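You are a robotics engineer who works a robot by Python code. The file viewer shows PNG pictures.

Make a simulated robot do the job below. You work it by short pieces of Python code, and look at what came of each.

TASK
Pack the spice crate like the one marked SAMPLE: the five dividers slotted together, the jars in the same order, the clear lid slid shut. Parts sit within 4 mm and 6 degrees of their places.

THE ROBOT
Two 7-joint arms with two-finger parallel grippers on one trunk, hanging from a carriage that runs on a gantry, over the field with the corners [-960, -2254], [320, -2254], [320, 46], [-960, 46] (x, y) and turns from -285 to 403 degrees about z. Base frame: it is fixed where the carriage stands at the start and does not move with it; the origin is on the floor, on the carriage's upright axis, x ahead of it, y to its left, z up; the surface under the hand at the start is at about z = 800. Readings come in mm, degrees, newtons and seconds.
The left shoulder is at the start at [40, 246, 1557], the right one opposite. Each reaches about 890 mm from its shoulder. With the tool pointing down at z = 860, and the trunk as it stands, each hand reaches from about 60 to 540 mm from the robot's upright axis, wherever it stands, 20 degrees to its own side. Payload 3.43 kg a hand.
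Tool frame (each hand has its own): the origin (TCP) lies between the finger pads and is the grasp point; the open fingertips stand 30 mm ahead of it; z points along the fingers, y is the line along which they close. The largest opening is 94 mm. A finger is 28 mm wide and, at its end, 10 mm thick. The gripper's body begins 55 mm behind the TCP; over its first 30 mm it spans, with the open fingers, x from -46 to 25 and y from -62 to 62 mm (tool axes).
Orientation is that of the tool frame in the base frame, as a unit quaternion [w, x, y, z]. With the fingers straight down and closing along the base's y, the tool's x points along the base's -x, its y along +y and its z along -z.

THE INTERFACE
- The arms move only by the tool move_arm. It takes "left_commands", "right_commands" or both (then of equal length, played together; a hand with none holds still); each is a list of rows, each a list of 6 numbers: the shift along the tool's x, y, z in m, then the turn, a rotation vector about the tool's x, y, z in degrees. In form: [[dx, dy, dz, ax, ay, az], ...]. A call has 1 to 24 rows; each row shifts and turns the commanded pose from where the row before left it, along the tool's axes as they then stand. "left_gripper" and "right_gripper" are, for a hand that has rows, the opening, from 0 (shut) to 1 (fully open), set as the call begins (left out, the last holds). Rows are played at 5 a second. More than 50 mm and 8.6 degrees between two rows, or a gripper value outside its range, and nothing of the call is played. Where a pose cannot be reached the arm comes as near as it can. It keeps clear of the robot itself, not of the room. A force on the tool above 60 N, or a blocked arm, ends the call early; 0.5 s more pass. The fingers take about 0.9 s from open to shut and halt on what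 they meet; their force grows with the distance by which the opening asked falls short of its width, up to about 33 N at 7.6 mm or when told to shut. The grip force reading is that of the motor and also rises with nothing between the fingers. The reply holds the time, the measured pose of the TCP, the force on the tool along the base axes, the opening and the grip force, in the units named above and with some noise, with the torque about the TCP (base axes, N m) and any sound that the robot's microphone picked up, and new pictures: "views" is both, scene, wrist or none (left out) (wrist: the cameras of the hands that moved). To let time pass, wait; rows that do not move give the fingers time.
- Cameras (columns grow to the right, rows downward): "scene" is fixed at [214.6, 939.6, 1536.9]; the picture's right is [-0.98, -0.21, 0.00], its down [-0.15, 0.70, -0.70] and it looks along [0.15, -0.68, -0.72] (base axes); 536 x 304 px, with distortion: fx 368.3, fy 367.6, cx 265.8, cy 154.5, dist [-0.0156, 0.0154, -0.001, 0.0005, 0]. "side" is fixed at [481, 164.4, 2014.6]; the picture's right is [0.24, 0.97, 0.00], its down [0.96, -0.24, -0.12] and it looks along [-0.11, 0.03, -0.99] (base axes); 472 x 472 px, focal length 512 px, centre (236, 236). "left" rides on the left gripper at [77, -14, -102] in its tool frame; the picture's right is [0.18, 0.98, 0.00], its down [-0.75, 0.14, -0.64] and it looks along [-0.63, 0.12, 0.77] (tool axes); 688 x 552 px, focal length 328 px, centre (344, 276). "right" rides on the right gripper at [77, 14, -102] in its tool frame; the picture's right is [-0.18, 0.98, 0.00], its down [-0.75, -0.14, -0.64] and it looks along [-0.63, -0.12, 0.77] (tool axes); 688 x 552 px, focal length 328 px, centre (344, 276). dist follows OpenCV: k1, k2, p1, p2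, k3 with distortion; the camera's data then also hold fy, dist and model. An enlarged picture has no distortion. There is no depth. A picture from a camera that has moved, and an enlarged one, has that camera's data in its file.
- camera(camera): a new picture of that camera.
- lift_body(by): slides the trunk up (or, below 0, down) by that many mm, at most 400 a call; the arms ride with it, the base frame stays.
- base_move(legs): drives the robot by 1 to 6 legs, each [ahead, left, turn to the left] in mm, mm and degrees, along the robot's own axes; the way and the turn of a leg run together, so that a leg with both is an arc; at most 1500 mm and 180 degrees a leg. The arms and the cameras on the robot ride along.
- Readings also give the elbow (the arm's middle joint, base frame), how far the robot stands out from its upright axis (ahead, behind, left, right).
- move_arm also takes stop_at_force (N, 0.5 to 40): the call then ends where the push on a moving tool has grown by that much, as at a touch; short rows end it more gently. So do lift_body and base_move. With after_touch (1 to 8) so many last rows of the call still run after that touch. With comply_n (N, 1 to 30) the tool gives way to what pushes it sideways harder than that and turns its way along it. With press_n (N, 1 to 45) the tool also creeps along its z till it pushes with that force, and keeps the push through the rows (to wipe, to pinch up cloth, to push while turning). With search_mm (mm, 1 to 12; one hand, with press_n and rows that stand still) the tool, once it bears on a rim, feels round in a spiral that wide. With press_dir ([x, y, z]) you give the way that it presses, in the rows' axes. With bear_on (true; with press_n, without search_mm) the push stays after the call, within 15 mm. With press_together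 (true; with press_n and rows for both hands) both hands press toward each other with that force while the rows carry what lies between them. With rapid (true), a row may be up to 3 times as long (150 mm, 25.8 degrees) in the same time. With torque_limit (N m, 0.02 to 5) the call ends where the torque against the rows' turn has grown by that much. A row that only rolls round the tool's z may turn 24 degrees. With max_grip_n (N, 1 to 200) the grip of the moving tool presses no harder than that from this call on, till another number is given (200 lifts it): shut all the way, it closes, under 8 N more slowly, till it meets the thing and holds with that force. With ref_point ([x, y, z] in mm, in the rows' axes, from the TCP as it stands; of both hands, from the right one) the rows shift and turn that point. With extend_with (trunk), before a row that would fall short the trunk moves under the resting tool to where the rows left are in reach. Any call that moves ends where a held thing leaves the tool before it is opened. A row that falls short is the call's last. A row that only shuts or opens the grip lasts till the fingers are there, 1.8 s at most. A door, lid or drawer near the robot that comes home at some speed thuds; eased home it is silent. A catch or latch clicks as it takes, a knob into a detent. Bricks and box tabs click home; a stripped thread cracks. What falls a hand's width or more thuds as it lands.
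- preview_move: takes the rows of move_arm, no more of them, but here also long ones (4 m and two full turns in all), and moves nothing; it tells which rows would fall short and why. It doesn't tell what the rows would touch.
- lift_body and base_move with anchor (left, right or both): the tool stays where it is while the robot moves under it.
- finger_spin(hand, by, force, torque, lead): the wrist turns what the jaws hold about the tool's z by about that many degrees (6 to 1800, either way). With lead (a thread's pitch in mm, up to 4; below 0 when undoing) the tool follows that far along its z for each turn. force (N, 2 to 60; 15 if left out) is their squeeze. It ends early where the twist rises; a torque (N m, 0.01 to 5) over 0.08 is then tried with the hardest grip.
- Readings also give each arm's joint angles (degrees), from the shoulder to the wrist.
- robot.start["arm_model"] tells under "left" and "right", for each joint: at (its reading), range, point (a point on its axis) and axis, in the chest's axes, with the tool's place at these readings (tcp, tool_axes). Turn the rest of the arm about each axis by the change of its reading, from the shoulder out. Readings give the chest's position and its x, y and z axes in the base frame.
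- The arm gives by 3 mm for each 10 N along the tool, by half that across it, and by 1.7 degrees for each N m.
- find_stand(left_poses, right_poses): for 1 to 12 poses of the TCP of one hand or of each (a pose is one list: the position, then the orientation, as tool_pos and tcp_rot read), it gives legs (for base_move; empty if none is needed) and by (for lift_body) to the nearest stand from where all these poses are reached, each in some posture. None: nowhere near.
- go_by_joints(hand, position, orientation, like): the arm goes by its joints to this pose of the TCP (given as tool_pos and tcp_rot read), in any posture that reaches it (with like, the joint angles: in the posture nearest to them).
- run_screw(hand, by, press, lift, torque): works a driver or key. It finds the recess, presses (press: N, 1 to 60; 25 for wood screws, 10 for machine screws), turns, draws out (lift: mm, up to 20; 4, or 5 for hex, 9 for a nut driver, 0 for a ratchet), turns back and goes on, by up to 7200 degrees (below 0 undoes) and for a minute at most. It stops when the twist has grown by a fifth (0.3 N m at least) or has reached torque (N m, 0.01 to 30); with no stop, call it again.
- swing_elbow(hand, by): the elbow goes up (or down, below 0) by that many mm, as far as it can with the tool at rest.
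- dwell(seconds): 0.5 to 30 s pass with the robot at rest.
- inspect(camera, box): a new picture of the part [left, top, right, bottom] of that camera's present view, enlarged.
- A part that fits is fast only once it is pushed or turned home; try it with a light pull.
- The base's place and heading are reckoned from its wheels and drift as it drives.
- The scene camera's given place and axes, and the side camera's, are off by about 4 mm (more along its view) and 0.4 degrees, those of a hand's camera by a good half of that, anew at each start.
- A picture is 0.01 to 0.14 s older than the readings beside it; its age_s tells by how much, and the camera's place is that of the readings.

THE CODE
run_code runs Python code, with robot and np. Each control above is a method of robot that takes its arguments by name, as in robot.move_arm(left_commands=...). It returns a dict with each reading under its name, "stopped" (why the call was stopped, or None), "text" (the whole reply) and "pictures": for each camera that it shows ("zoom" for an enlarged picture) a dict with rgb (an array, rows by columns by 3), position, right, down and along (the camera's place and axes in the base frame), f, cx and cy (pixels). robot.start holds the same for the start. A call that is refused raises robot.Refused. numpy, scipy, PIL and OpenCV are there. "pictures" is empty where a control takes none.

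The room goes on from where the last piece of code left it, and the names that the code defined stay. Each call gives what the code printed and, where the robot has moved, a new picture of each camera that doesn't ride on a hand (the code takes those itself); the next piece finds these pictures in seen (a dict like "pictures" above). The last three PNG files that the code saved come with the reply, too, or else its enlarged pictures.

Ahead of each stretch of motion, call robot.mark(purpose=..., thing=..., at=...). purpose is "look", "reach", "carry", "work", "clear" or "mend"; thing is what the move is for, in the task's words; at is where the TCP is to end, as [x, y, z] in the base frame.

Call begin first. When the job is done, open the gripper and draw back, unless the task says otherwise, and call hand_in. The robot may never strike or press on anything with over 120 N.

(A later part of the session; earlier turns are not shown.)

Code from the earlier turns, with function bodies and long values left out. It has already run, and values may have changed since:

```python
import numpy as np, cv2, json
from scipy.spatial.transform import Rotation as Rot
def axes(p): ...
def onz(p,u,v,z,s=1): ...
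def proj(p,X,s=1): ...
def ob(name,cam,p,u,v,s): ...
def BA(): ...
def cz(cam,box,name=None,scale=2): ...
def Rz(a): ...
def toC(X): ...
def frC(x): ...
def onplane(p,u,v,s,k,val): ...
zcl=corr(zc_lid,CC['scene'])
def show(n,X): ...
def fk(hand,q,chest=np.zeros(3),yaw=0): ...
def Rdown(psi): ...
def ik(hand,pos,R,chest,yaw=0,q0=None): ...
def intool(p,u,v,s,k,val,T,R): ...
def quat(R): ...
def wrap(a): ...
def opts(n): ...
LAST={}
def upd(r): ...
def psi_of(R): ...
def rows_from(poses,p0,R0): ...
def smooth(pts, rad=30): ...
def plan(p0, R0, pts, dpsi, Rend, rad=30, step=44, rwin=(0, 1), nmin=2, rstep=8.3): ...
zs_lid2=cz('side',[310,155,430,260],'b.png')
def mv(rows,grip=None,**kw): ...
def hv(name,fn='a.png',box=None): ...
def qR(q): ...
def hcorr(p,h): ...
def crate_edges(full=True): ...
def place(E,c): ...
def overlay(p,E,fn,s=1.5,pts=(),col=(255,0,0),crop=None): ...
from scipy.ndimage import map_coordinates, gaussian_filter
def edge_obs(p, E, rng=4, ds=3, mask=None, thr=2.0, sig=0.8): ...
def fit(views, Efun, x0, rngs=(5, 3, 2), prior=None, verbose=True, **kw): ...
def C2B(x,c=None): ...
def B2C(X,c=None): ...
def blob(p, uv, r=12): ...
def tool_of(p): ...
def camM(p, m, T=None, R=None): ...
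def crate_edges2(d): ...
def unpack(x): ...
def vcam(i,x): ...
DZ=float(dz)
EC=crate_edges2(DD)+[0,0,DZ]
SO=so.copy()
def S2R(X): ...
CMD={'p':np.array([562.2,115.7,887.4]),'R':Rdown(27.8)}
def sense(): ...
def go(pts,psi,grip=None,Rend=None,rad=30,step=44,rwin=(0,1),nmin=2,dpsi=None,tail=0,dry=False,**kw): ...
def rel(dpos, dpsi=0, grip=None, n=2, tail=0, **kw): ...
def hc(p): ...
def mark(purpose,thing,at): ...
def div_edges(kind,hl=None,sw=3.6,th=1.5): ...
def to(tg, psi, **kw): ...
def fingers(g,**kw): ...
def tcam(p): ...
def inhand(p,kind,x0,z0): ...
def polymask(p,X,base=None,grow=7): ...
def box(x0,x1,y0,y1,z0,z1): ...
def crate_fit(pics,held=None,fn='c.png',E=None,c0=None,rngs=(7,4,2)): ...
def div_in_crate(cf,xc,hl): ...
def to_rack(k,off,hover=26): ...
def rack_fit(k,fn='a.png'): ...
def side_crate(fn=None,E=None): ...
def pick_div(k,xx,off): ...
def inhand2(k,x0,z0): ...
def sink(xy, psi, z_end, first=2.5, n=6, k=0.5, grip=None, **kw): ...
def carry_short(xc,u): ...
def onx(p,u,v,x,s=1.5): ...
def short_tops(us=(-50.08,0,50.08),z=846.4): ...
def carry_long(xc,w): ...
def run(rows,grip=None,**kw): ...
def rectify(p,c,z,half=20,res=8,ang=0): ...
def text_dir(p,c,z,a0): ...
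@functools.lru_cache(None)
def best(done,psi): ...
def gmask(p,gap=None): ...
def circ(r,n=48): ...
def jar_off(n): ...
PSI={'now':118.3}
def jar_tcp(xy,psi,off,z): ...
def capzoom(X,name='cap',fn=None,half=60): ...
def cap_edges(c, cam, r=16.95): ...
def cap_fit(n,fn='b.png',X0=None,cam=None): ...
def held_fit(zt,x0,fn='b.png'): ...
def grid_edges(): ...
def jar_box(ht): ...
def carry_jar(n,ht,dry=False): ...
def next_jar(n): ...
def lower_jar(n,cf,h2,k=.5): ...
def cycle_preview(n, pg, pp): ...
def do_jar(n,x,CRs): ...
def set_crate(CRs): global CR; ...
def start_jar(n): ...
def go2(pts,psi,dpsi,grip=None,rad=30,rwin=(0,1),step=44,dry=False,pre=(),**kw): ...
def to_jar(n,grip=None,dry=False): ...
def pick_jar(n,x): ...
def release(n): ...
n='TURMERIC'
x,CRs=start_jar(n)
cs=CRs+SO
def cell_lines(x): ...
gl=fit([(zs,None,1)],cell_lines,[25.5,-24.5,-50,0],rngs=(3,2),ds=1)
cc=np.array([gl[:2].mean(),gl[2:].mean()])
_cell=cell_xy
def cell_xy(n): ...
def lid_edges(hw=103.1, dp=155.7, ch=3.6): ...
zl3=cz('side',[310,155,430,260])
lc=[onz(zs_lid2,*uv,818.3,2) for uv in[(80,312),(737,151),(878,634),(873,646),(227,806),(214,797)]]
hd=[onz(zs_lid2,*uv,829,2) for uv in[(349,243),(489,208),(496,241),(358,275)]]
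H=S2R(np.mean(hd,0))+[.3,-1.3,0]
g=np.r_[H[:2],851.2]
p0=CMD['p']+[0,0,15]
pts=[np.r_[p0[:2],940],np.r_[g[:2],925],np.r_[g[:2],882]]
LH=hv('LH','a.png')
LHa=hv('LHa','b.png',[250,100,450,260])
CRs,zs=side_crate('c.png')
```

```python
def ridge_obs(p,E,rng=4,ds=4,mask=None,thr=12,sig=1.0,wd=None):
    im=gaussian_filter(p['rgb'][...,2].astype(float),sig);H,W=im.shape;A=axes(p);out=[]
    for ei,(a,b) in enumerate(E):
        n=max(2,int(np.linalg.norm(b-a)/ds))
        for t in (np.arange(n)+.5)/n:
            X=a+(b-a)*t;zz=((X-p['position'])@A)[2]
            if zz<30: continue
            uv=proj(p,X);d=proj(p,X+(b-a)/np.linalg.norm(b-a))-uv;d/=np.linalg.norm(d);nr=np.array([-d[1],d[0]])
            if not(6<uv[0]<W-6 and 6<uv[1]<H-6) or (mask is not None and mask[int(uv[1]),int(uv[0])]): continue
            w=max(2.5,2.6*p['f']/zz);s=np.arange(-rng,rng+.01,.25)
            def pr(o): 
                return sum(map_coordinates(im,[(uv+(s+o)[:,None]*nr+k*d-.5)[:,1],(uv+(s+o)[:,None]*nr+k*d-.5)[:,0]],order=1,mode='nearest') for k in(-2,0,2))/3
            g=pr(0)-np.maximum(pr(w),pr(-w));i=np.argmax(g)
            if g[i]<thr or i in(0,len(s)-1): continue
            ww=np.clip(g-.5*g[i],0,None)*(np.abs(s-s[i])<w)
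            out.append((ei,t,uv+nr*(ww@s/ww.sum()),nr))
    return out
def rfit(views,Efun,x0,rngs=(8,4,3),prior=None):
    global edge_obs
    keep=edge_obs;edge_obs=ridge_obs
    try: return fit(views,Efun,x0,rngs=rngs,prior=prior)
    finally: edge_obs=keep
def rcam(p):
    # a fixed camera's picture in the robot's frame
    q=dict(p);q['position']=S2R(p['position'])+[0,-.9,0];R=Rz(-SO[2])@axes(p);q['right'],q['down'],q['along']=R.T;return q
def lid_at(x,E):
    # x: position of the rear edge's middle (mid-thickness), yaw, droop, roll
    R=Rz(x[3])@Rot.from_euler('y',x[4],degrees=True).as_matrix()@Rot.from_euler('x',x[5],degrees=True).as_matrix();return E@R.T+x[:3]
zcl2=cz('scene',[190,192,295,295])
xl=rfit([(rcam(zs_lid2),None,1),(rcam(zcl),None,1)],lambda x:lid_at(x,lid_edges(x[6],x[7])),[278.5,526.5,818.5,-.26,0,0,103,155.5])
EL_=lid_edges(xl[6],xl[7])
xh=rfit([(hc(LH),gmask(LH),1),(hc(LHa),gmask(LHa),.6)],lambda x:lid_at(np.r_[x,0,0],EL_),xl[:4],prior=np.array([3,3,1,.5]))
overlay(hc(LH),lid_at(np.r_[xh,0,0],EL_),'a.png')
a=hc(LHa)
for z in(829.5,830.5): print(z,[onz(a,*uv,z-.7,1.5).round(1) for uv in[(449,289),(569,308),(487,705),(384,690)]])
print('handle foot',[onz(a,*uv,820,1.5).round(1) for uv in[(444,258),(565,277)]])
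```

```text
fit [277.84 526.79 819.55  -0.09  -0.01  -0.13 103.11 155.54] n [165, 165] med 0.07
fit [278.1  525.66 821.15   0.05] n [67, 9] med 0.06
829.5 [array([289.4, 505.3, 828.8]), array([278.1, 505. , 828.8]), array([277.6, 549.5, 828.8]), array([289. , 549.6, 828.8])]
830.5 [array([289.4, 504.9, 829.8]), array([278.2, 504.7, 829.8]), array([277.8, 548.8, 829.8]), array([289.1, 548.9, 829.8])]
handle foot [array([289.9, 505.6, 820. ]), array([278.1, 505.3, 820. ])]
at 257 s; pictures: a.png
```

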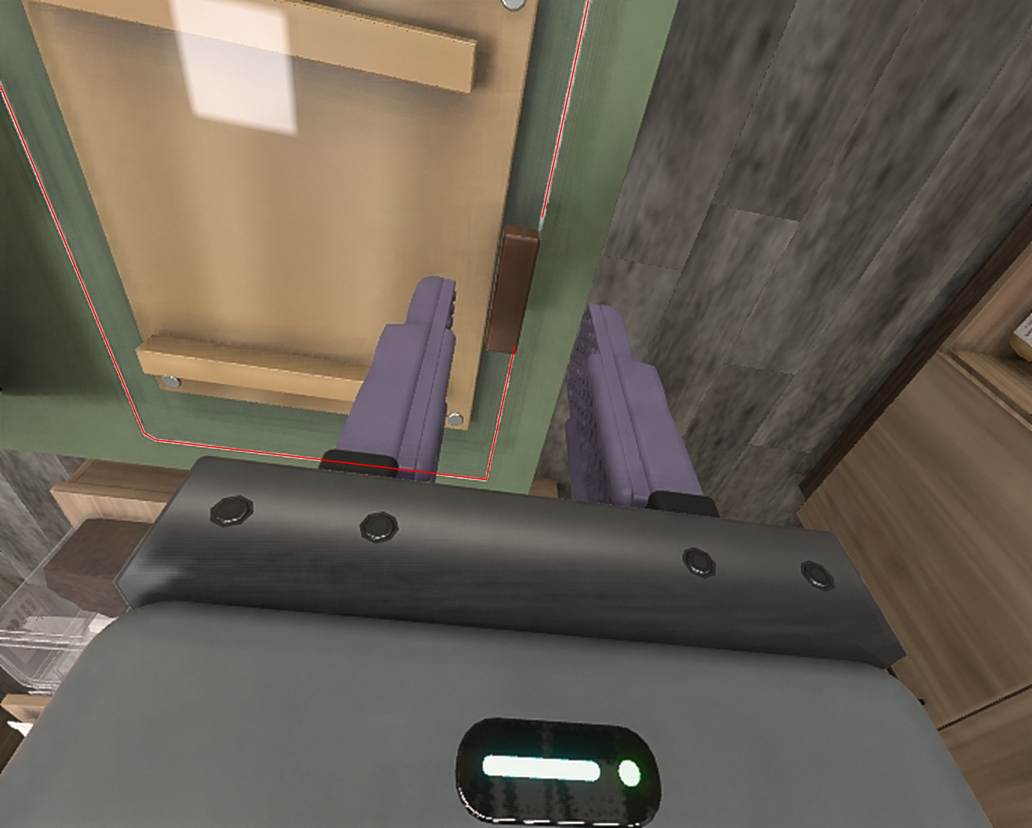

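```python
r=sink([283.9,526.4],90.0,849.5,first=8,n=3,grip=21,stop_at_force=2.5,max_grip_n=200)
p=hv('LG0','b.png',[250,120,450,280])
xh=rfit([(hc(LAST['pic']),gmask(LAST['pic']),1)],lambda x:lid_at(np.r_[x,0,0],EL_),xh,prior=np.array([3,3,1,.5]))
print('lid in tool',(xh[:3]-LAST['ep'])@LAST['eR'])
```

```text
correction [0.5 0. ] 0.04
4 rows; t 258.9 pos [284.5, 526.6, 852.6] psi 90.00 F [0.1, -0.5, -0.3] T [0.01, -0.04, -0.01] gap 20.7 0.0 q [-17.8, 1.8, 67.9, 79.5, -48.5, -67.0, 69.2] chest 1500.4 stopped stopped in row 4 (left hand): the force on the tool changed by as much as was asked; the commanded pose now lies on the row's line, as far along as the tool got
   >> stopped in row 4 (left hand): the force on the tool changed by as much as was asked; the commanded pose now lies on the row's line, as far along as the tool got
   est [284.  526.6 852.3] minus cmd [-0.6  0.3  0.7] [ 0.14  0.15 -0.09]
fit [278.1  525.89 819.87   0.02] n [47] med 0.05
lid in tool [ 0.82  5.78 32.49]
at 259 s; pictures: scene, side, b.png
```

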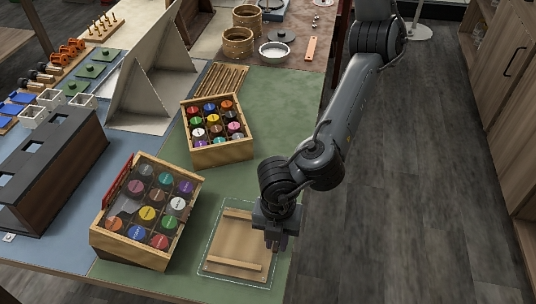

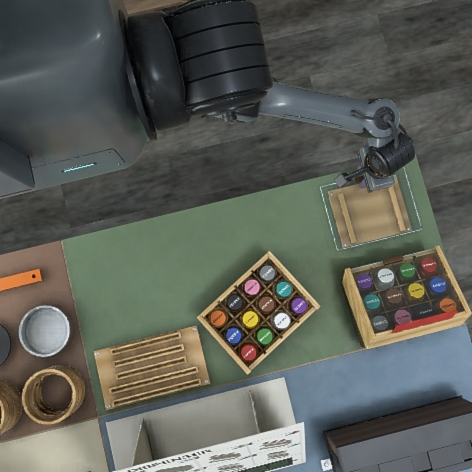

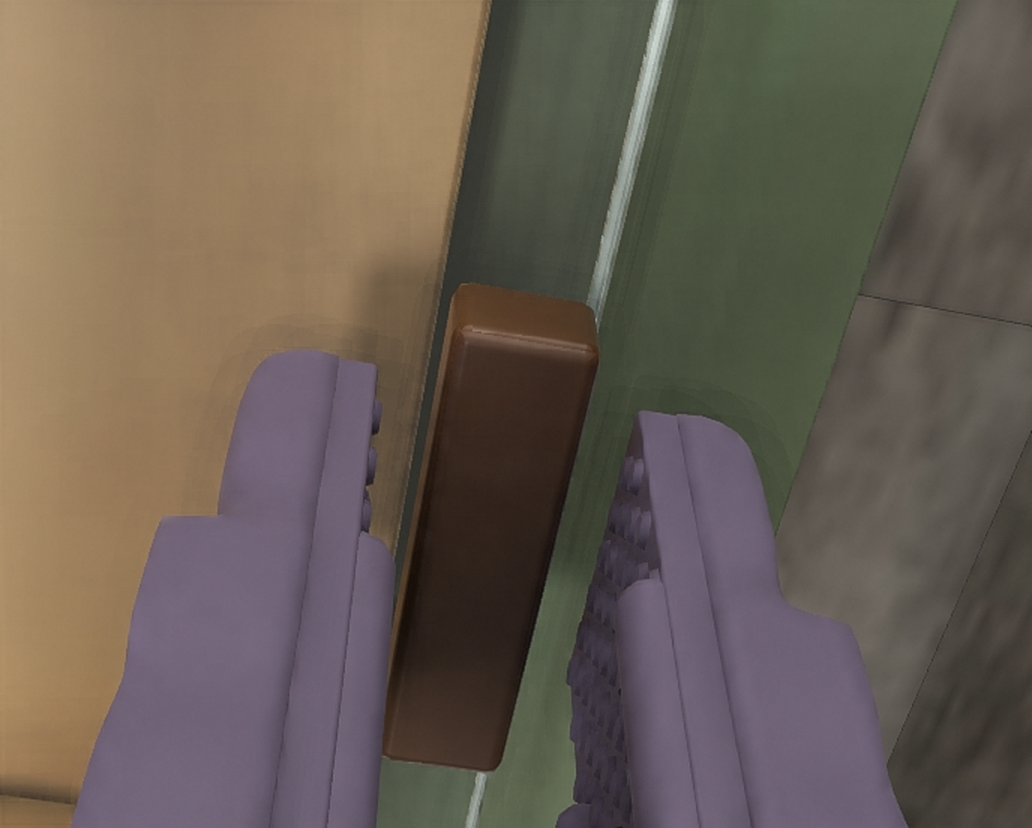

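```python
r=fingers(0,max_grip_n=200)
assert 9<r['left_finger_gap']<13
mark('carry','clear lid',[729,318,899])
r=run([[0,0,-.004,0,0,0],[0,0,-.009,0,0,0],[0,0,-.015,0,0,0],[0,0,-.018,0,0,0],[0,0,-.012,0,0,0]])
L1=hv('L1','a.png')
zc=cz('scene',[185,170,310,290],'b.png');zs=cz('side',[310,150,440,260])
T,R=LAST['ep'],LAST['eR']
x0=np.r_[T+R@[.8,6,32.5],0,2,0]
xa=rfit([(hc(L1),gmask(L1),1)],lambda x:lid_at(x,EL_),x0,rngs=(16,8,3),prior=np.array([2,2,2,1,6,3]))
xb=rfit([(rcam(zc),None,1),(rcam(zs),None,1)],lambda x:lid_at(x,EL_),xa,rngs=(10,5,3),prior=np.array([4,4,4,1,6,3]))
print('in tool',(xa[:3]-T)@R,(xb[:3]-T)@R)
overlay(rcam(zc),lid_at(xb,EL_),'c.png',2)
```

```text
grip: est [284.  526.6 852.4] psi 89.94 F [-0.4, 0.7, 0.2] T [0.09, -0.03, -0.02] gap 11.7 32.9 None 
5 rows; t 260.8 pos [284.3, 526.2, 912.1] psi 90.00 F [0.0, 0.4, -1.7] T [-0.01, 0.08, 0.0] gap 11.7 32.7 q [-9.3, -2.1, 82.7, 89.4, -66.1, -80.5, 73.0] chest 1500.4 stopped None
   est [285.2 525.5 912.1] minus cmd [ 0.7 -0.8  2.4] [ 0.06  0.25 -0.07]
fit [279.11 524.99 879.6    0.03   0.17  -0.07] n [40] med 0.08
fit [278.19 526.37 878.62  -0.15   0.1   -0.11] n [126, 139] med 0.09
in tool [ 0.57  5.95 32.56] [-0.81  6.87 33.55]
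at 261 s; pictures: scene, side, a.png, b.png, c.png
```

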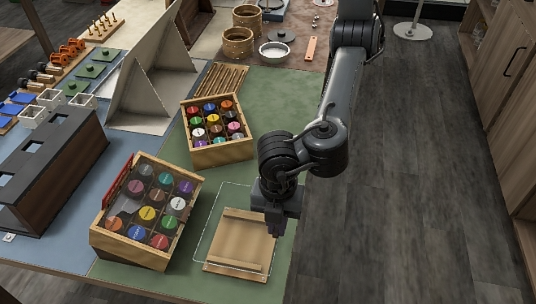

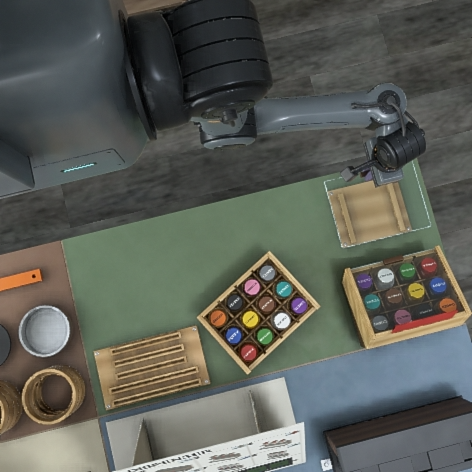

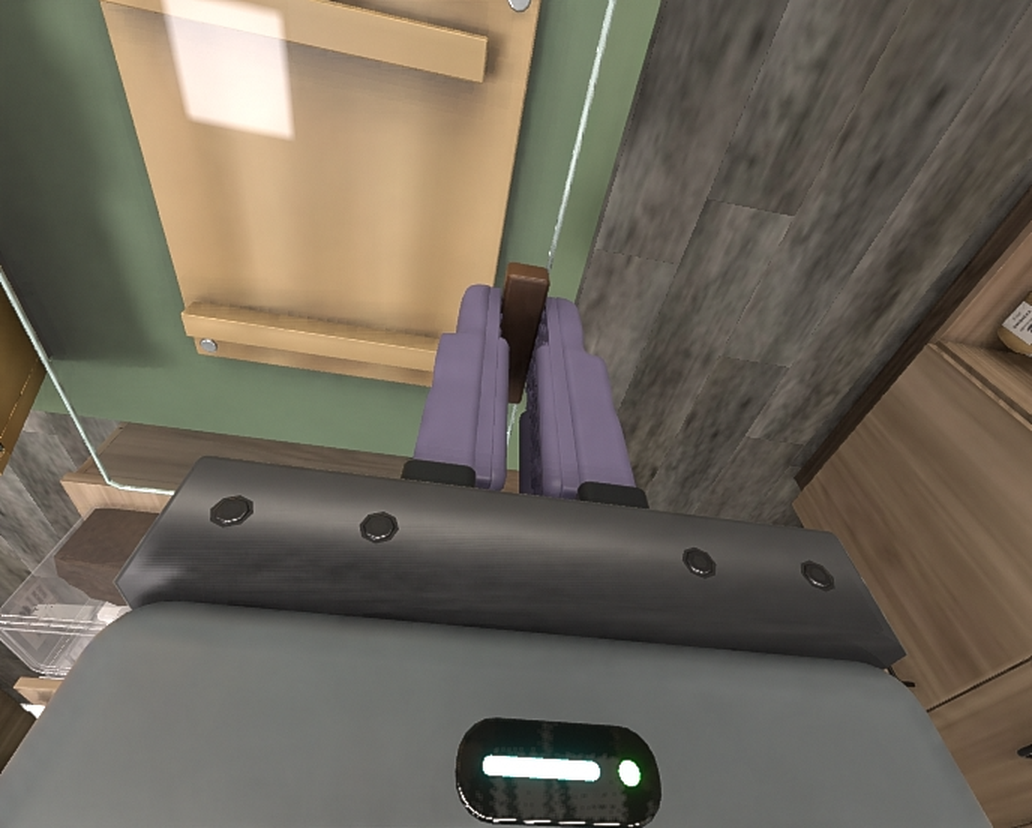

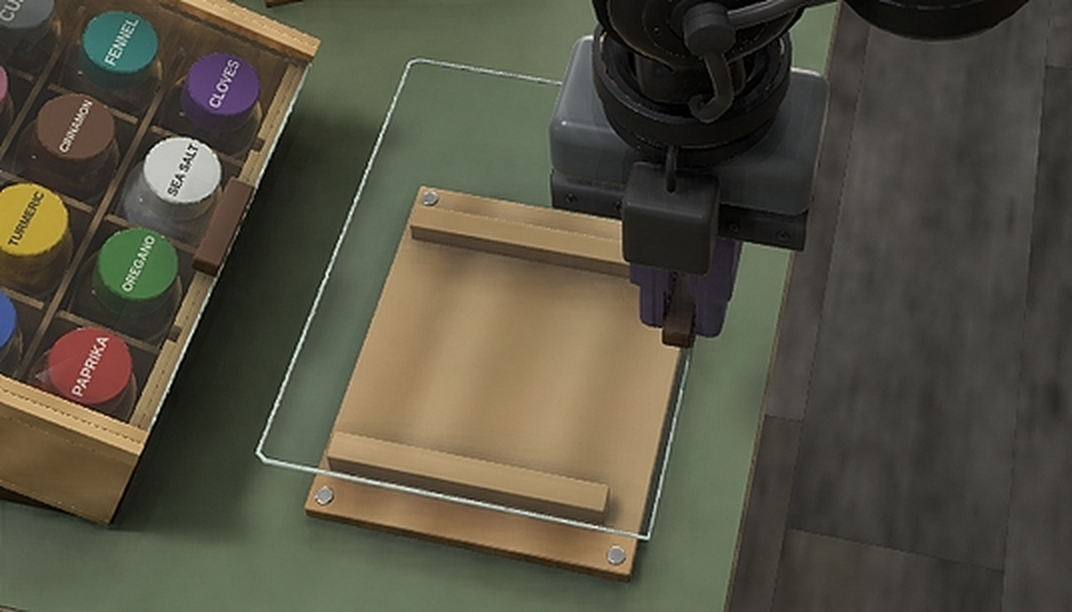

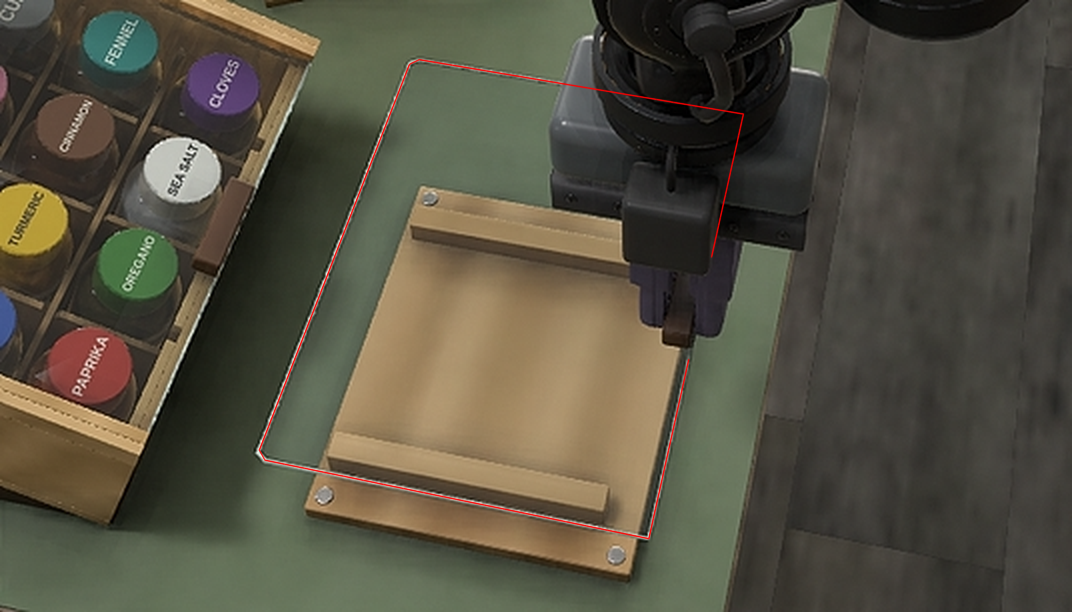

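```python
CR=np.array([524.1,207.7,28.32])
LT=np.array([.3,6.0,32.5])
def lid_pts(p,R,n=14):
    E=lid_edges();t=np.linspace(0,1,n)[:,None,None];X=(E[:,0]+(E[:,1]-E[:,0])*t).reshape(-1,3)
    return p+(LT+np.stack([-X[:,1],-X[:,0],0*X[:,0]],1))@R.T
def boxdist(X,lo,hi): return np.linalg.norm(np.maximum(0,np.maximum(np.array(lo)-X,X-np.array(hi))),axis=1).min()
def sample_dist(X):
    a=np.radians(21.5);o=np.array([660.3,0,865.8]);d=X-o
    Y=np.stack([d[:,0]*np.cos(a)+d[:,2]*np.sin(a),X[:,1],-d[:,0]*np.sin(a)+d[:,2]*np.cos(a)],1)
    return boxdist(Y,[-166,418,-60],[0,636,77])
def check(rows):
    p,R=CMD['p'].copy(),CMD['R'].copy();o=[]
    for w in rows:
        p=p+R@np.array(w[:3])*1000;R=R@Rot.from_rotvec(np.radians(w[3:])).as_matrix();X=lid_pts(p,R)
        o.append([*p,psi_of(R),sample_dist(X),boxdist(B2C(X),[-83,-109,800],[83,109,877]),np.hypot(max(0,726-p[0]),max(0,p[1]-231))])
    print(np.round(o).astype(int))
psiL=CR[2]-90
e1=C2B([112,6,942])
pts=[np.r_[CMD['p'][:2]+[0,-25],942],[310,330,942],C2B([-10,6,942]),e1]
rows=plan(CMD['p'],CMD['R'],pts,psiL-psi_of(CMD['R']),Rdown(psiL),[20,90,70],40,(.04,1),2,8.3)
check(rows);print(robot.preview_move(left_commands=rows)['text'])
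```

```text
[[285 511 929  89  47 112 523]
 [287 487 942  81  43  85 508]
 [291 460 942  73  36  57 492]
 [295 432 942  65  32  37 476]
 [299 405 942  57  31  34 461]
 [307 378 942  49  51  32 445]
 [318 353 942  41  68  32 426]
 [333 330 942  33  74  32 405]
 [352 310 942  25  76  32 382]
 [373 293 942  17  95  32 358]
 [397 278 942   9 120  32 332]
 [421 263 942   1 147  32 307]
 [444 249 942  -7 169  32 282]
 [469 236 942 -15 175  32 257]
 [495 228 942 -23 166  32 231]
 [522 226 942 -31 144  32 204]
 [550 231 942 -39 122  32 176]
 [575 242 942 -47  98  32 151]
 [599 255 942 -55  75  32 129]
 [620 266 942 -62  58  32 112]]
every row is in reach
at 261 s; pictures: scene, side
```

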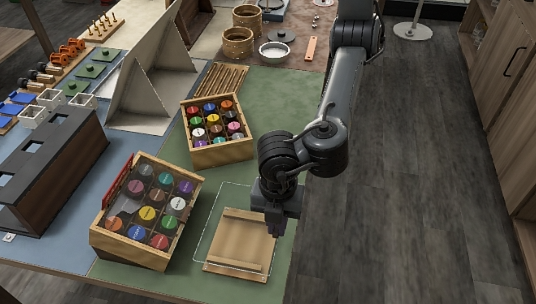

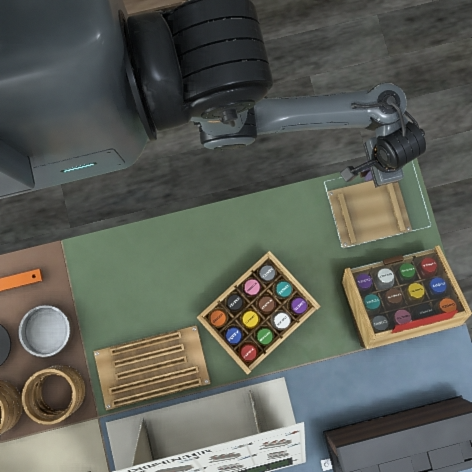

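```python
r=run(rows)
print(r['left_elbow'])
pts_=fk('left',r['left_joint angles'],np.array(r['chest position']))[2];print(pts_.round(0))
L2=hv('L2','a.png')
e2=C2B([241,.3,942]);e3=C2B([241,.3,906])
rows=plan(CMD['p'],CMD['R'],[C2B([243,3,938]),e3],psiL-psi_of(CMD['R']),Rdown(psiL),[6],30)
check(rows);print(robot.preview_move(left_commands=rows)['text'])
zw=cz('side',[240,250,440,450],'b.png')
```

```text
20 rows; t 266.2 pos [619.9, 267.3, 942.3] psi -61.59 F [0.2, 0.2, -0.4] T [0.03, -0.09, 0.01] gap 11.7 32.6 q [28.3, 42.5, -48.5, 81.5, -72.6, -38.5, 44.6] chest 1500.9 stopped None
   est [619.7 267.3 941.6] minus cmd [-0.1  1.2 -0.4] [-0.14 -0.45  0.1 ]
[377.8, 416.4, 1276.0]
[[ 235.  133. 1501.]
 [ 235.  206. 1501.]
 [ 270.  275. 1435.]
 [ 379.  418. 1277.]
 [ 631.  315. 1193.]
 [ 618.  268. 1132.]
 [ 618.  268. 1077.]]
[[634 273 941 -62  51  32 102]
 [655 284 941 -62  40  31  89]
 [680 297 940 -62  28  30  80]
 [704 309 939 -62  21  30  81]
 [728 321 938 -62  21  29  90]
 [736 324 921 -62  19  15  93]
 [736 322 906 -62  19   8  91]]
every row is in reach
at 266 s; pictures: scene, side, a.png, b.png
```

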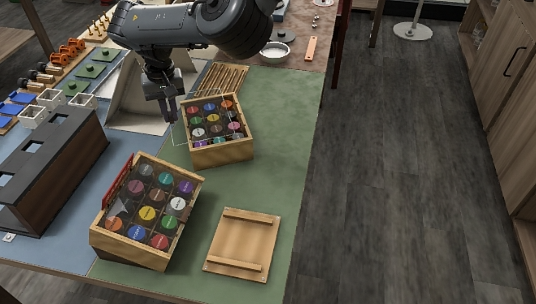

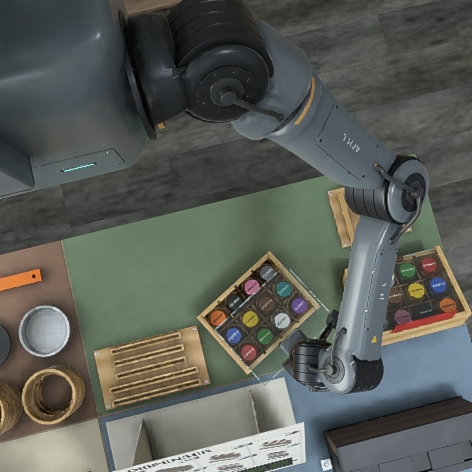

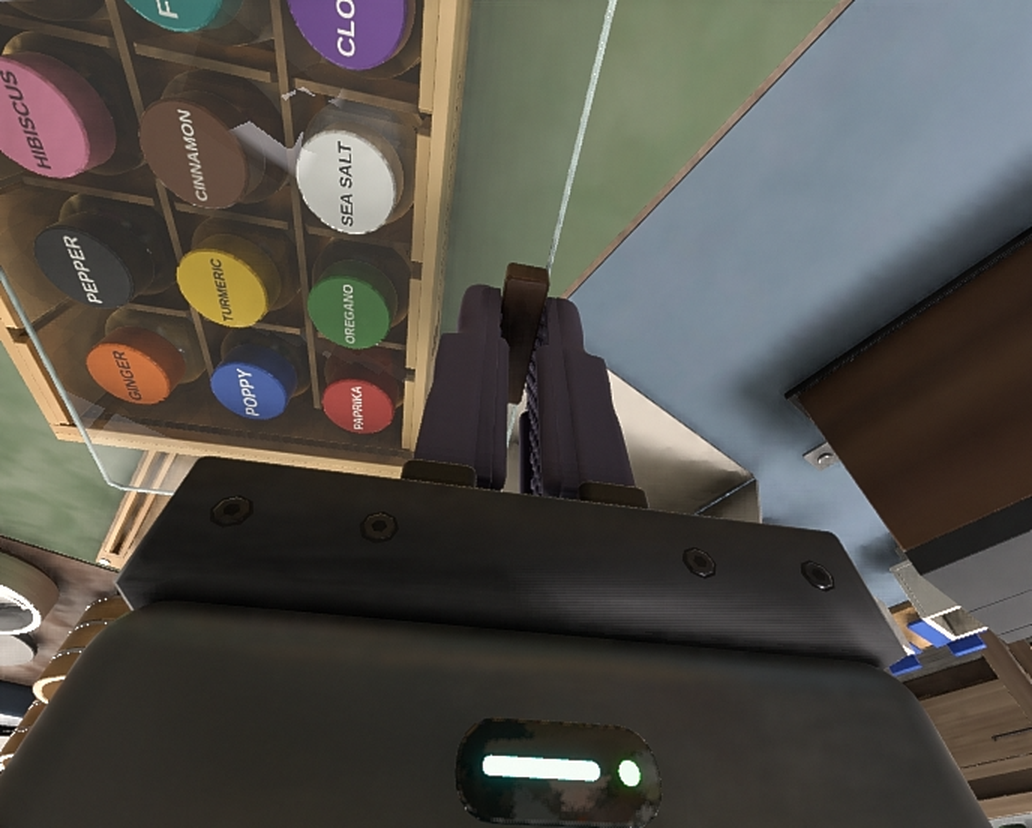

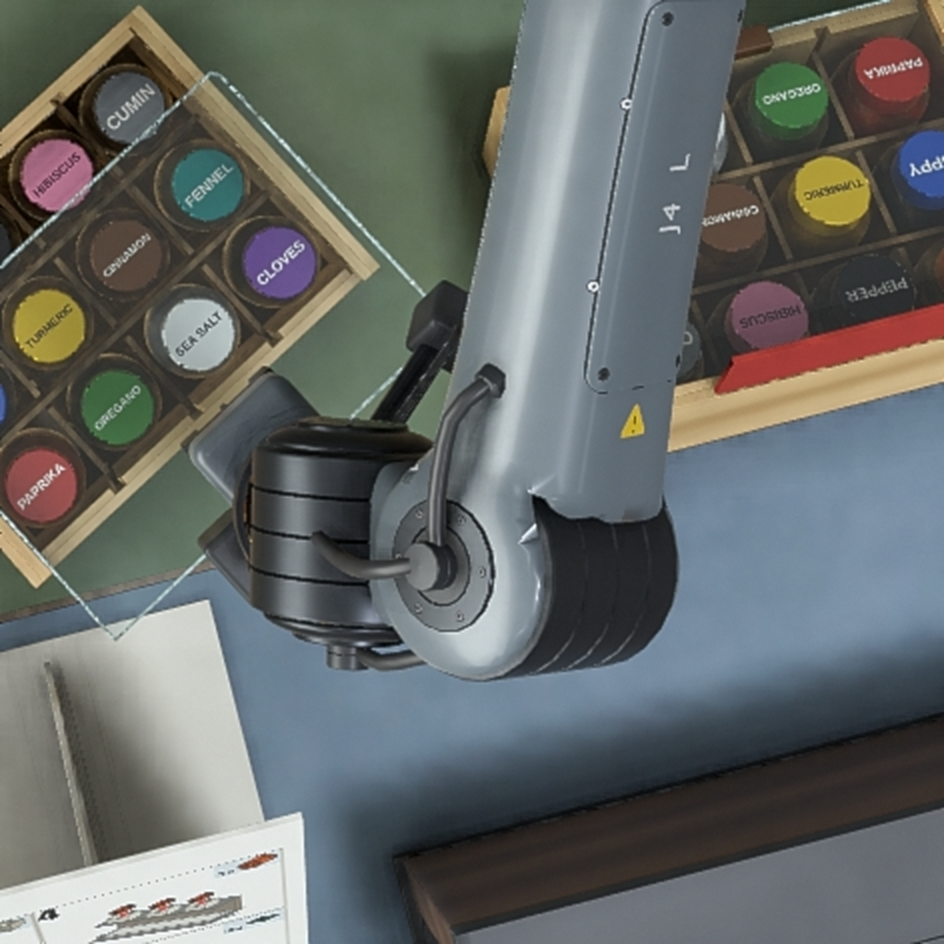

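```python
r=run(rows)
def lid_measure(show=True):
    p=hv('L3','a.png' if show else None);T,R=LAST['ep'],LAST['eR']
    x0=np.r_[T+R@LT,psi_of(R)-90,0,0]
    xa=rfit([(hc(p),gmask(p),1)],lambda x:lid_at(x,EL_),x0,rngs=(6,3),prior=np.array([1,1,1,1,3,2]))
    zs=cz('side',[215,245,400,430]);zc=cz('scene',[130,85,270,185])
    cs=fit([(rcam(zs),None,1),(rcam(zc),None,1)],lambda x:place(EC,x),np.r_[CR,0],rngs=(4,2))
    xb=rfit([(rcam(zc),None,1),(rcam(zs),None,1)],lambda x:lid_at(x,EL_),xa,rngs=(8,4,3),prior=np.array([4,4,4,1,6,3]))
    ch=crate_fit([p],fn=None)
    K=np.array([(155.5,99.5,0),(155.5,-99.5,0),(0,103.1,0),(0,-103.1,0)])
    print('hand cam :',(B2C(lid_at(xa,K),ch)-[0,0,ch[3]]).round(1).tolist())
    print('fixed cams:',(B2C(lid_at(xb,K),cs)-[0,0,cs[3]]).round(1).tolist())
    if show:
        overlay(rcam(zs),np.concatenate([lid_at(xb,EL_),place(EC,cs)]),'b.png',2);overlay(rcam(zc),np.concatenate([lid_at(xb,EL_)]),'c.png',2)
    return xa,ch,xb,cs
xa,ch,xb,cs=lid_measure()
```

```text
7 rows; t 268.1 pos [738.2, 321.9, 908.1] psi -61.59 F [0.2, 0.0, -1.1] T [0.06, -0.1, -0.02] gap 11.7 33.1 q [46.9, 26.4, -53.4, 32.0, -61.3, -28.9, 13.8] chest 1501.0 stopped None
   est [738.  322.6 907.6] minus cmd [1.8 0.3 1.6] [-0.17 -0.17  0.1 ]
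fit [ 743.2   325.76  875.18 -151.35   -0.78   -1.47] n [37] med 0.25
fit [524.37 207.51  28.26  -0.43] n [422, 487] med 0.14
fit [ 743.89  324.97  874.47 -151.74   -0.16    0.22] n [109, 96] med 0.11
fit [524.87 208.54  27.16  -1.39] n [96] med 0.46
hand cam : [[94.9, -98.8, 876.1], [89.8, 100.0, 881.2], [250.4, -98.4, 873.9], [245.1, 107.7, 879.2]]
fixed cams: [[93.5, -100.0, 875.7], [93.5, 99.0, 874.9], [249.0, -103.6, 875.3], [249.0, 102.6, 874.5]]
at 268 s; pictures: scene, side, a.png, b.png, c.png
```

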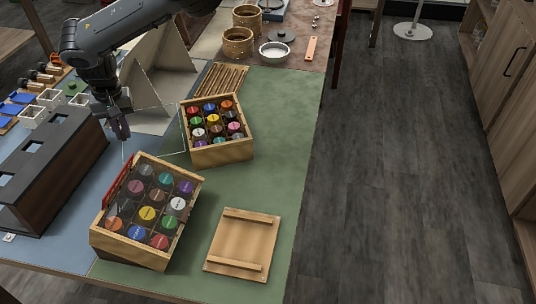

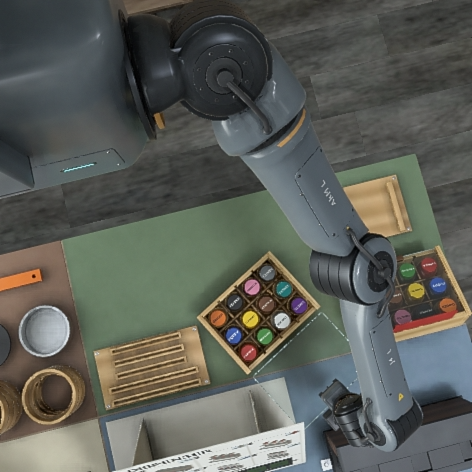

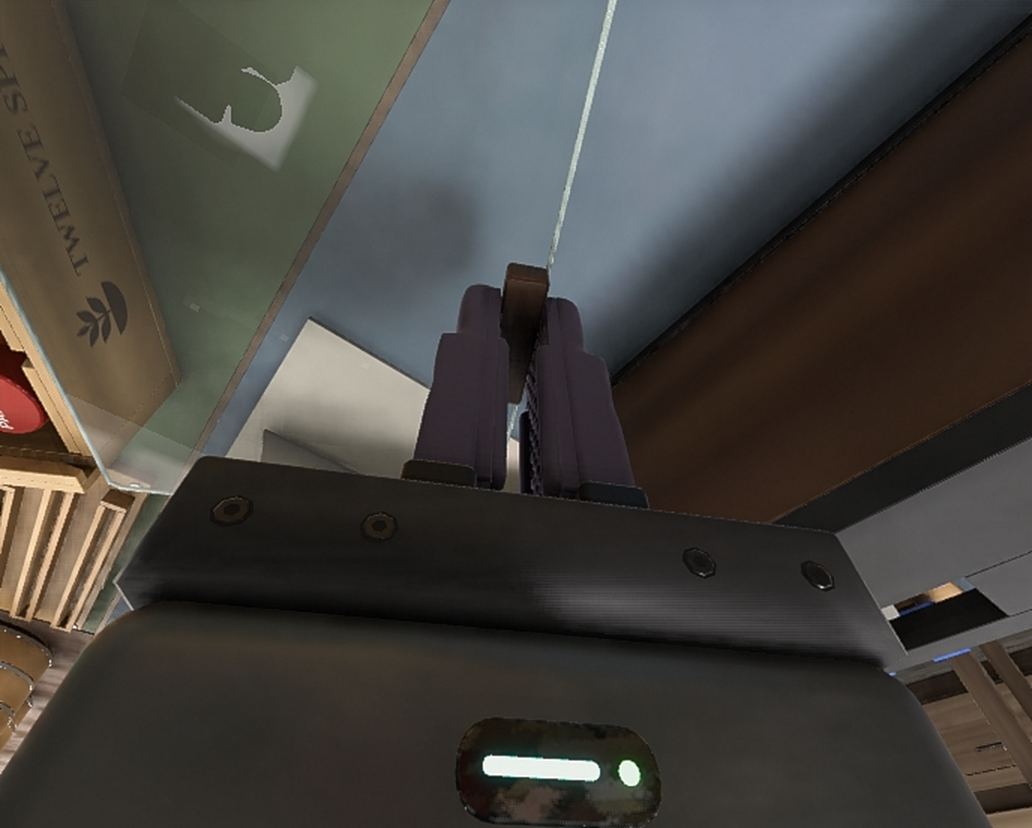

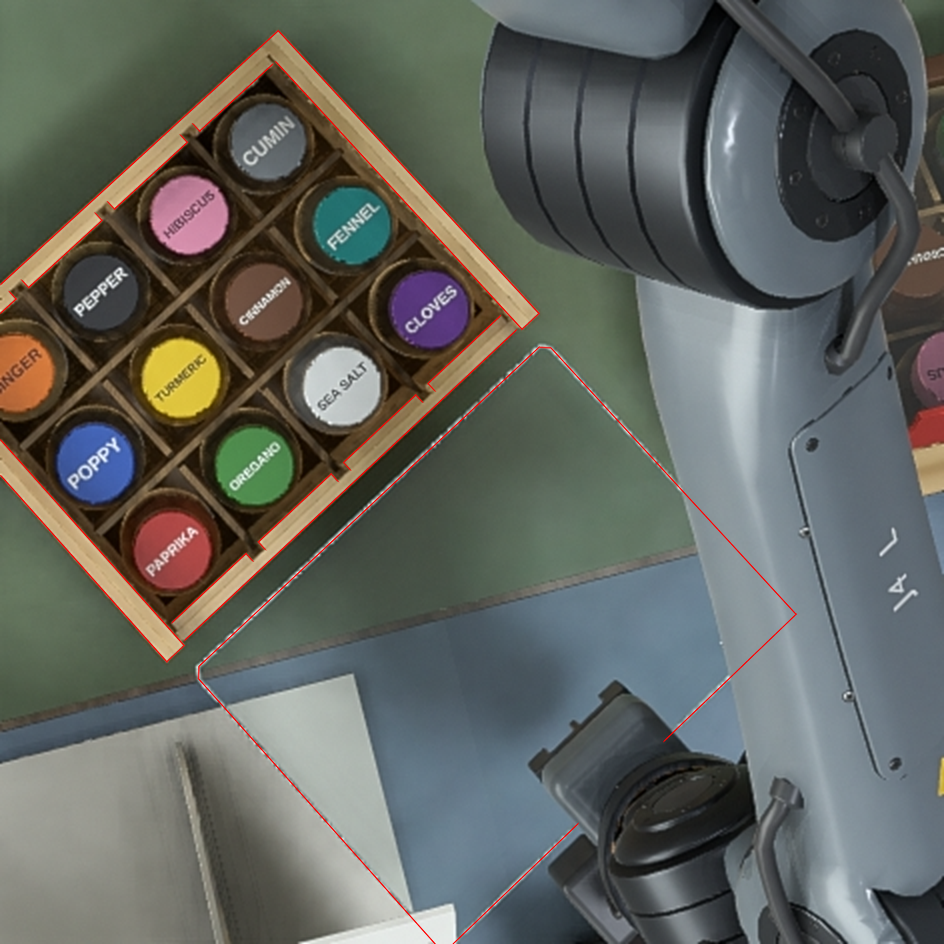

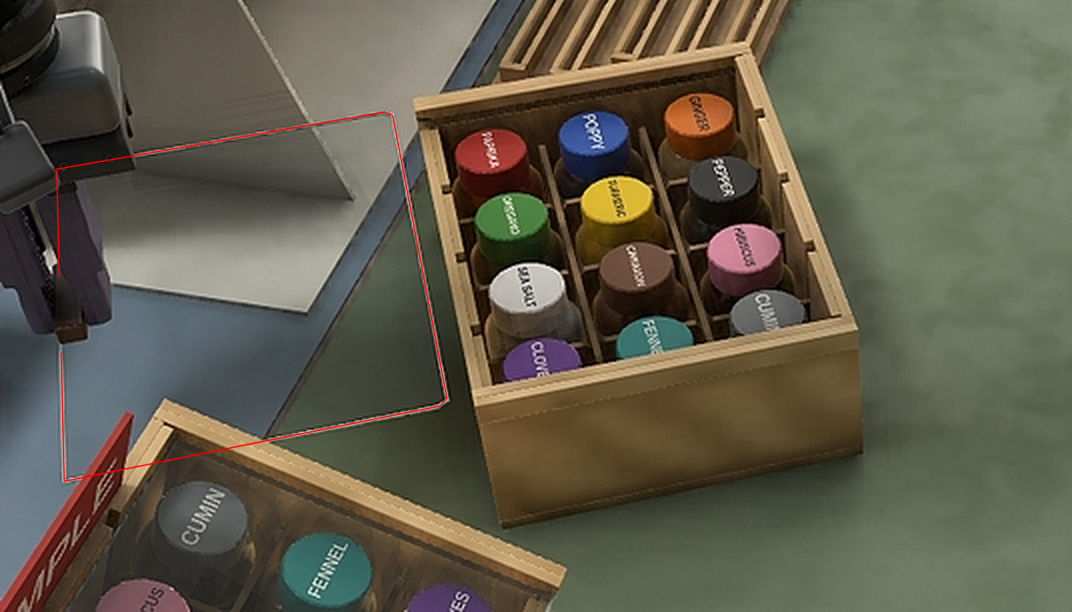

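```python
a=np.radians(CR[2]);W=np.array([np.cos(a),np.sin(a),0]);U=np.array([-np.sin(a),np.cos(a),0])
print(C2B([1,0,0])-C2B([0,0,0]),W,C2B([0,1,0])-C2B([0,0,0]),U)
d=-2*W+0.5*U+np.array([0,0,-6.8])
mark('carry','clear lid',LAST['ep']+d)
r=rel(d,n=2,tail=1,stop_at_force=5)
xa,ch,xb,cs=lid_measure()
print(cs)
```

```text
[0.88 0.47 0.  ] [0.88 0.47 0.  ] [-0.47  0.88  0.  ] [-0.47  0.88  0.  ]
3 rows; t 268.9 pos [735.4, 320.6, 900.4] psi -61.44 F [-0.1, 0.1, -0.9] T [0.06, -0.05, 0.02] gap 11.7 33.1 q [46.5, 25.9, -53.6, 31.2, -60.4, -28.5, 13.3] chest 1500.9 stopped None
   est [735.  321.2 900.9] minus cmd [ 0.6 -0.6  1.4] [-0.27 -0.1   0.25]
fit [ 740.3   324.27  868.38 -151.31   -0.08   -0.06] n [40] med 0.09
fit [524.37 207.51  28.26  -0.43] n [422, 487] med 0.14
fit [ 740.97  323.67  867.55 -151.6    -0.22    0.21] n [100, 96] med 0.12
fit [523.97 206.49  28.45  -0.59] n [92] med 0.12
hand cam : [[91.2, -99.7, 869.1], [90.4, 99.3, 869.3], [246.7, -102.6, 868.9], [245.9, 103.6, 869.1]]
fixed cams: [[90.5, -100.1, 869.0], [90.0, 98.9, 868.2], [246.0, -103.3, 868.4], [245.5, 102.9, 867.6]]
[524.37 207.51  28.26  -0.43]
at 269 s; pictures: scene, side, a.png, b.png, c.png
```

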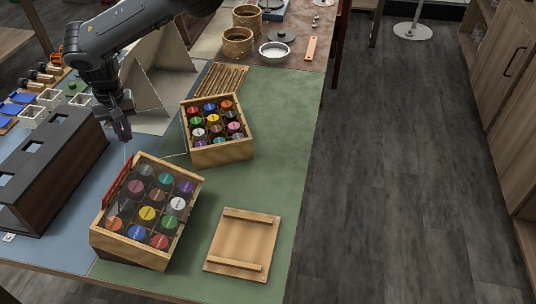

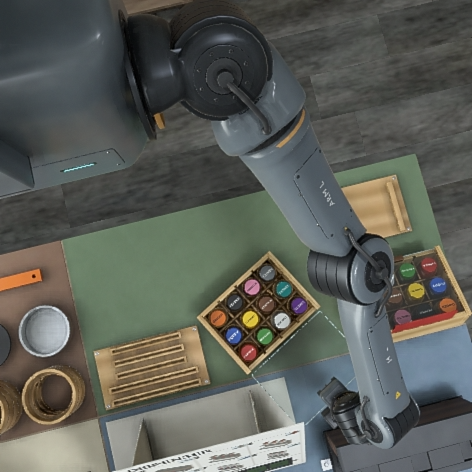

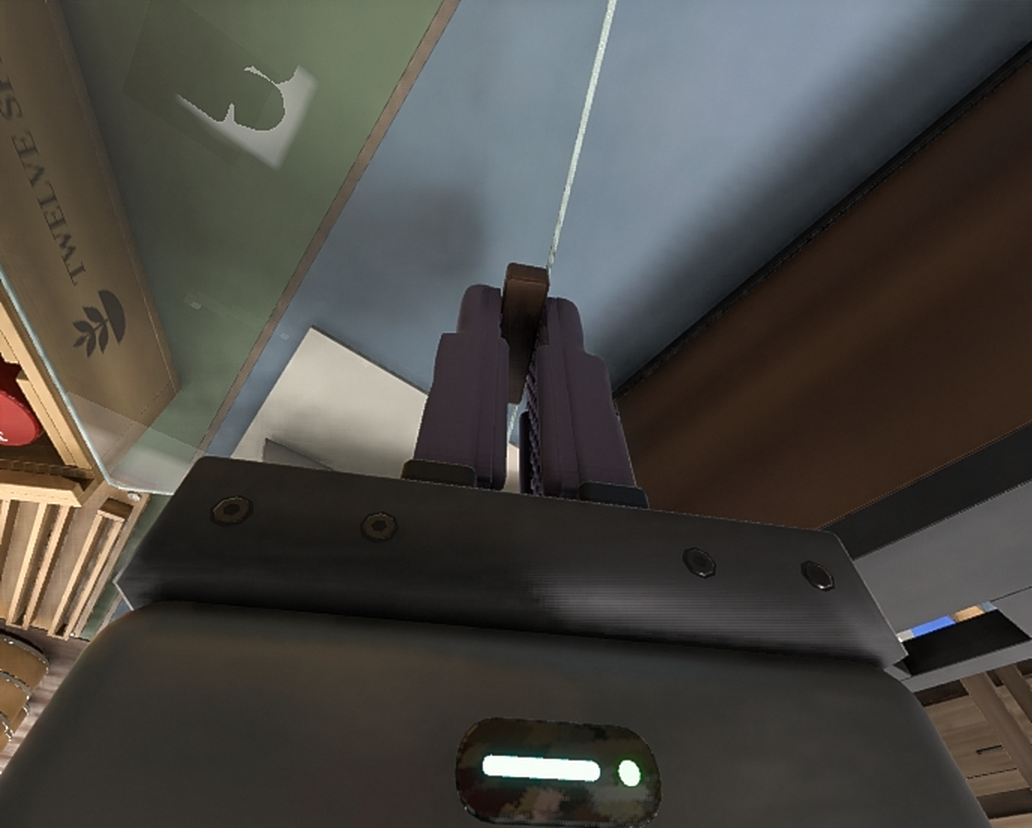

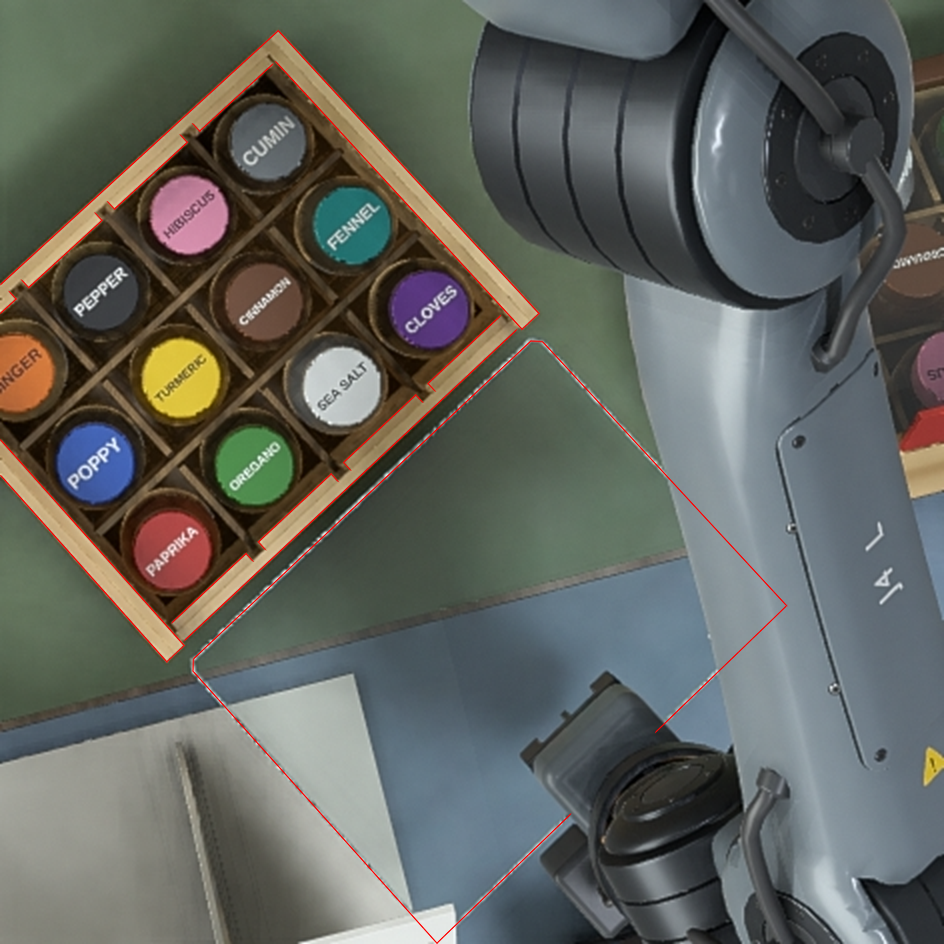

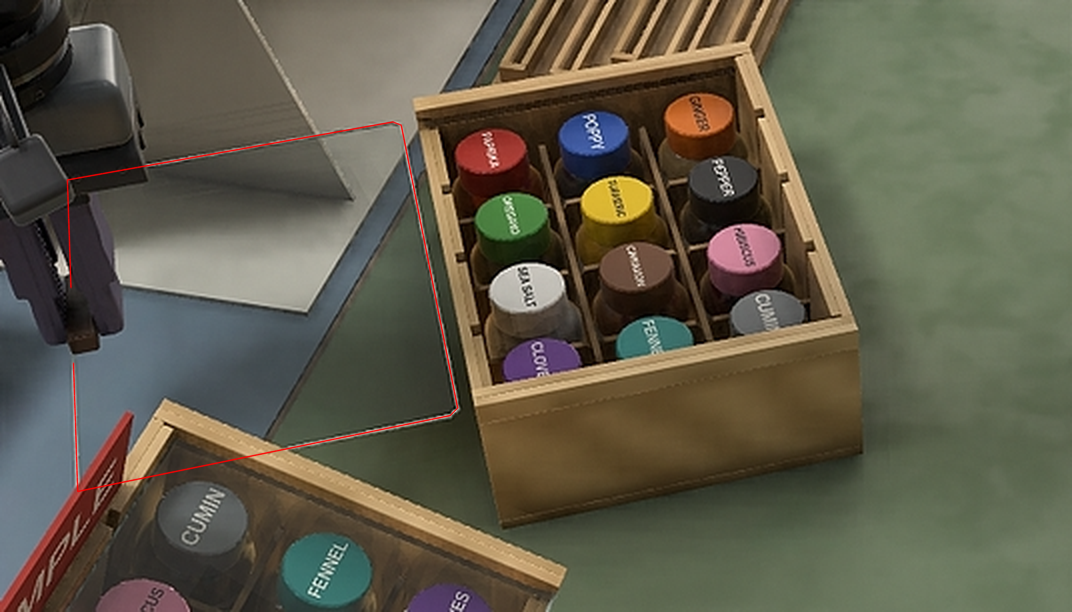

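```python
d=-16*W+0.4*U+np.array([0,0,-0.4])
mark('work','clear lid',LAST['ep']+d)
r=rel(d,dpsi=-0.1,n=4,tail=2,stop_at_force=4)
print(r['text'])
xa,ch,xb,cs=lid_measure()
```

```text
6 rows; t 270.2 pos [720.6, 314.5, 901.9] psi -61.44 F [-0.5, 0.5, -1.0] T [0.02, -0.05, -0.03] gap 11.7 32.8 q [43.3, 28.9, -52.9, 39.7, -61.8, -30.4, 17.9] chest 1500.9 stopped None
   >> left_mean force: [0.1, -0.2, -1.17]
   est [720.7 314.2 901.3] minus cmd [ 0.5 -0.3  2. ] [-0.22 -0.06  0.33]
time_s: 270.2
left_tool_pos: [720.6, 314.5, 901.9]
left_tcp_rot: [0.002, 0.511, 0.86, -0.002]
left_ft_force: [-0.5, 0.5, -1.0]
left_mean force: [0.1, -0.2, -1.17]
left_torque: [0.02, -0.05, -0.03]
left_finger_gap: 11.7
left_grasp_force: 32.8
left_joint angles: [43.3, 28.9, -52.9, 39.7, -61.8, -30.4, 17.9]
left_elbow: [461.9, 347.4, 1289.4]
right_tool_pos: [623.7, -478.1, 1011.7]
right_tcp_rot: [0.0, -0.001, 1.0, 0.0]
right_ft_force: [0.4, -0.6, 0.0]
right_mean force: [0.38, -0.11, 0.0]
right_torque: [-0.01, 0.01, 0.0]
right_finger_gap: 94.0
right_grasp_force: 0.0
right_joint angles: [6.2, 3.1, 26.3, 93.2, 0.1, -100.1, -26.5]
right_elbow: [299.3, -315.4, 1167.8]
left joints allow a turn about the tool's z of: [250.0, -360.0]
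trunk travel left (down, up): [-654.0, 127.0]
robot x, y, heading: [194.8, -39.1, -0.1]
stands out: [580.0, 94.0, 466.0, 501.0]
chest position: [194.8, -40.2, 1500.9]
chest axes: [[1.0, 0.0019, -0.0001], [-0.0019, 1.0, 0.0], [0.0001, 0.0, 1.0]]
fit [ 725.95  317.25  868.78 -151.33   -0.2    -0.2 ] n [37] med 0.12
fit [524.4  207.54  28.28  -0.41] n [421, 487] med 0.14
fit [ 727.16  317.13  868.05 -151.59   -0.2     0.2 ] n [91, 104] med 0.14
fit [523.66 206.    28.53  -0.66] n [125] med 0.06
hand cam : [[75.6, -98.8, 869.6], [75.1, 100.2, 870.3], [231.1, -102.0, 869.1], [230.6, 104.2, 869.8]]
fixed cams: [[75.2, -99.4, 869.3], [74.8, 99.6, 868.6], [230.7, -102.6, 868.8], [230.2, 103.6, 868.1]]
at 270 s; pictures: scene, side, a.png, b.png, c.png
```

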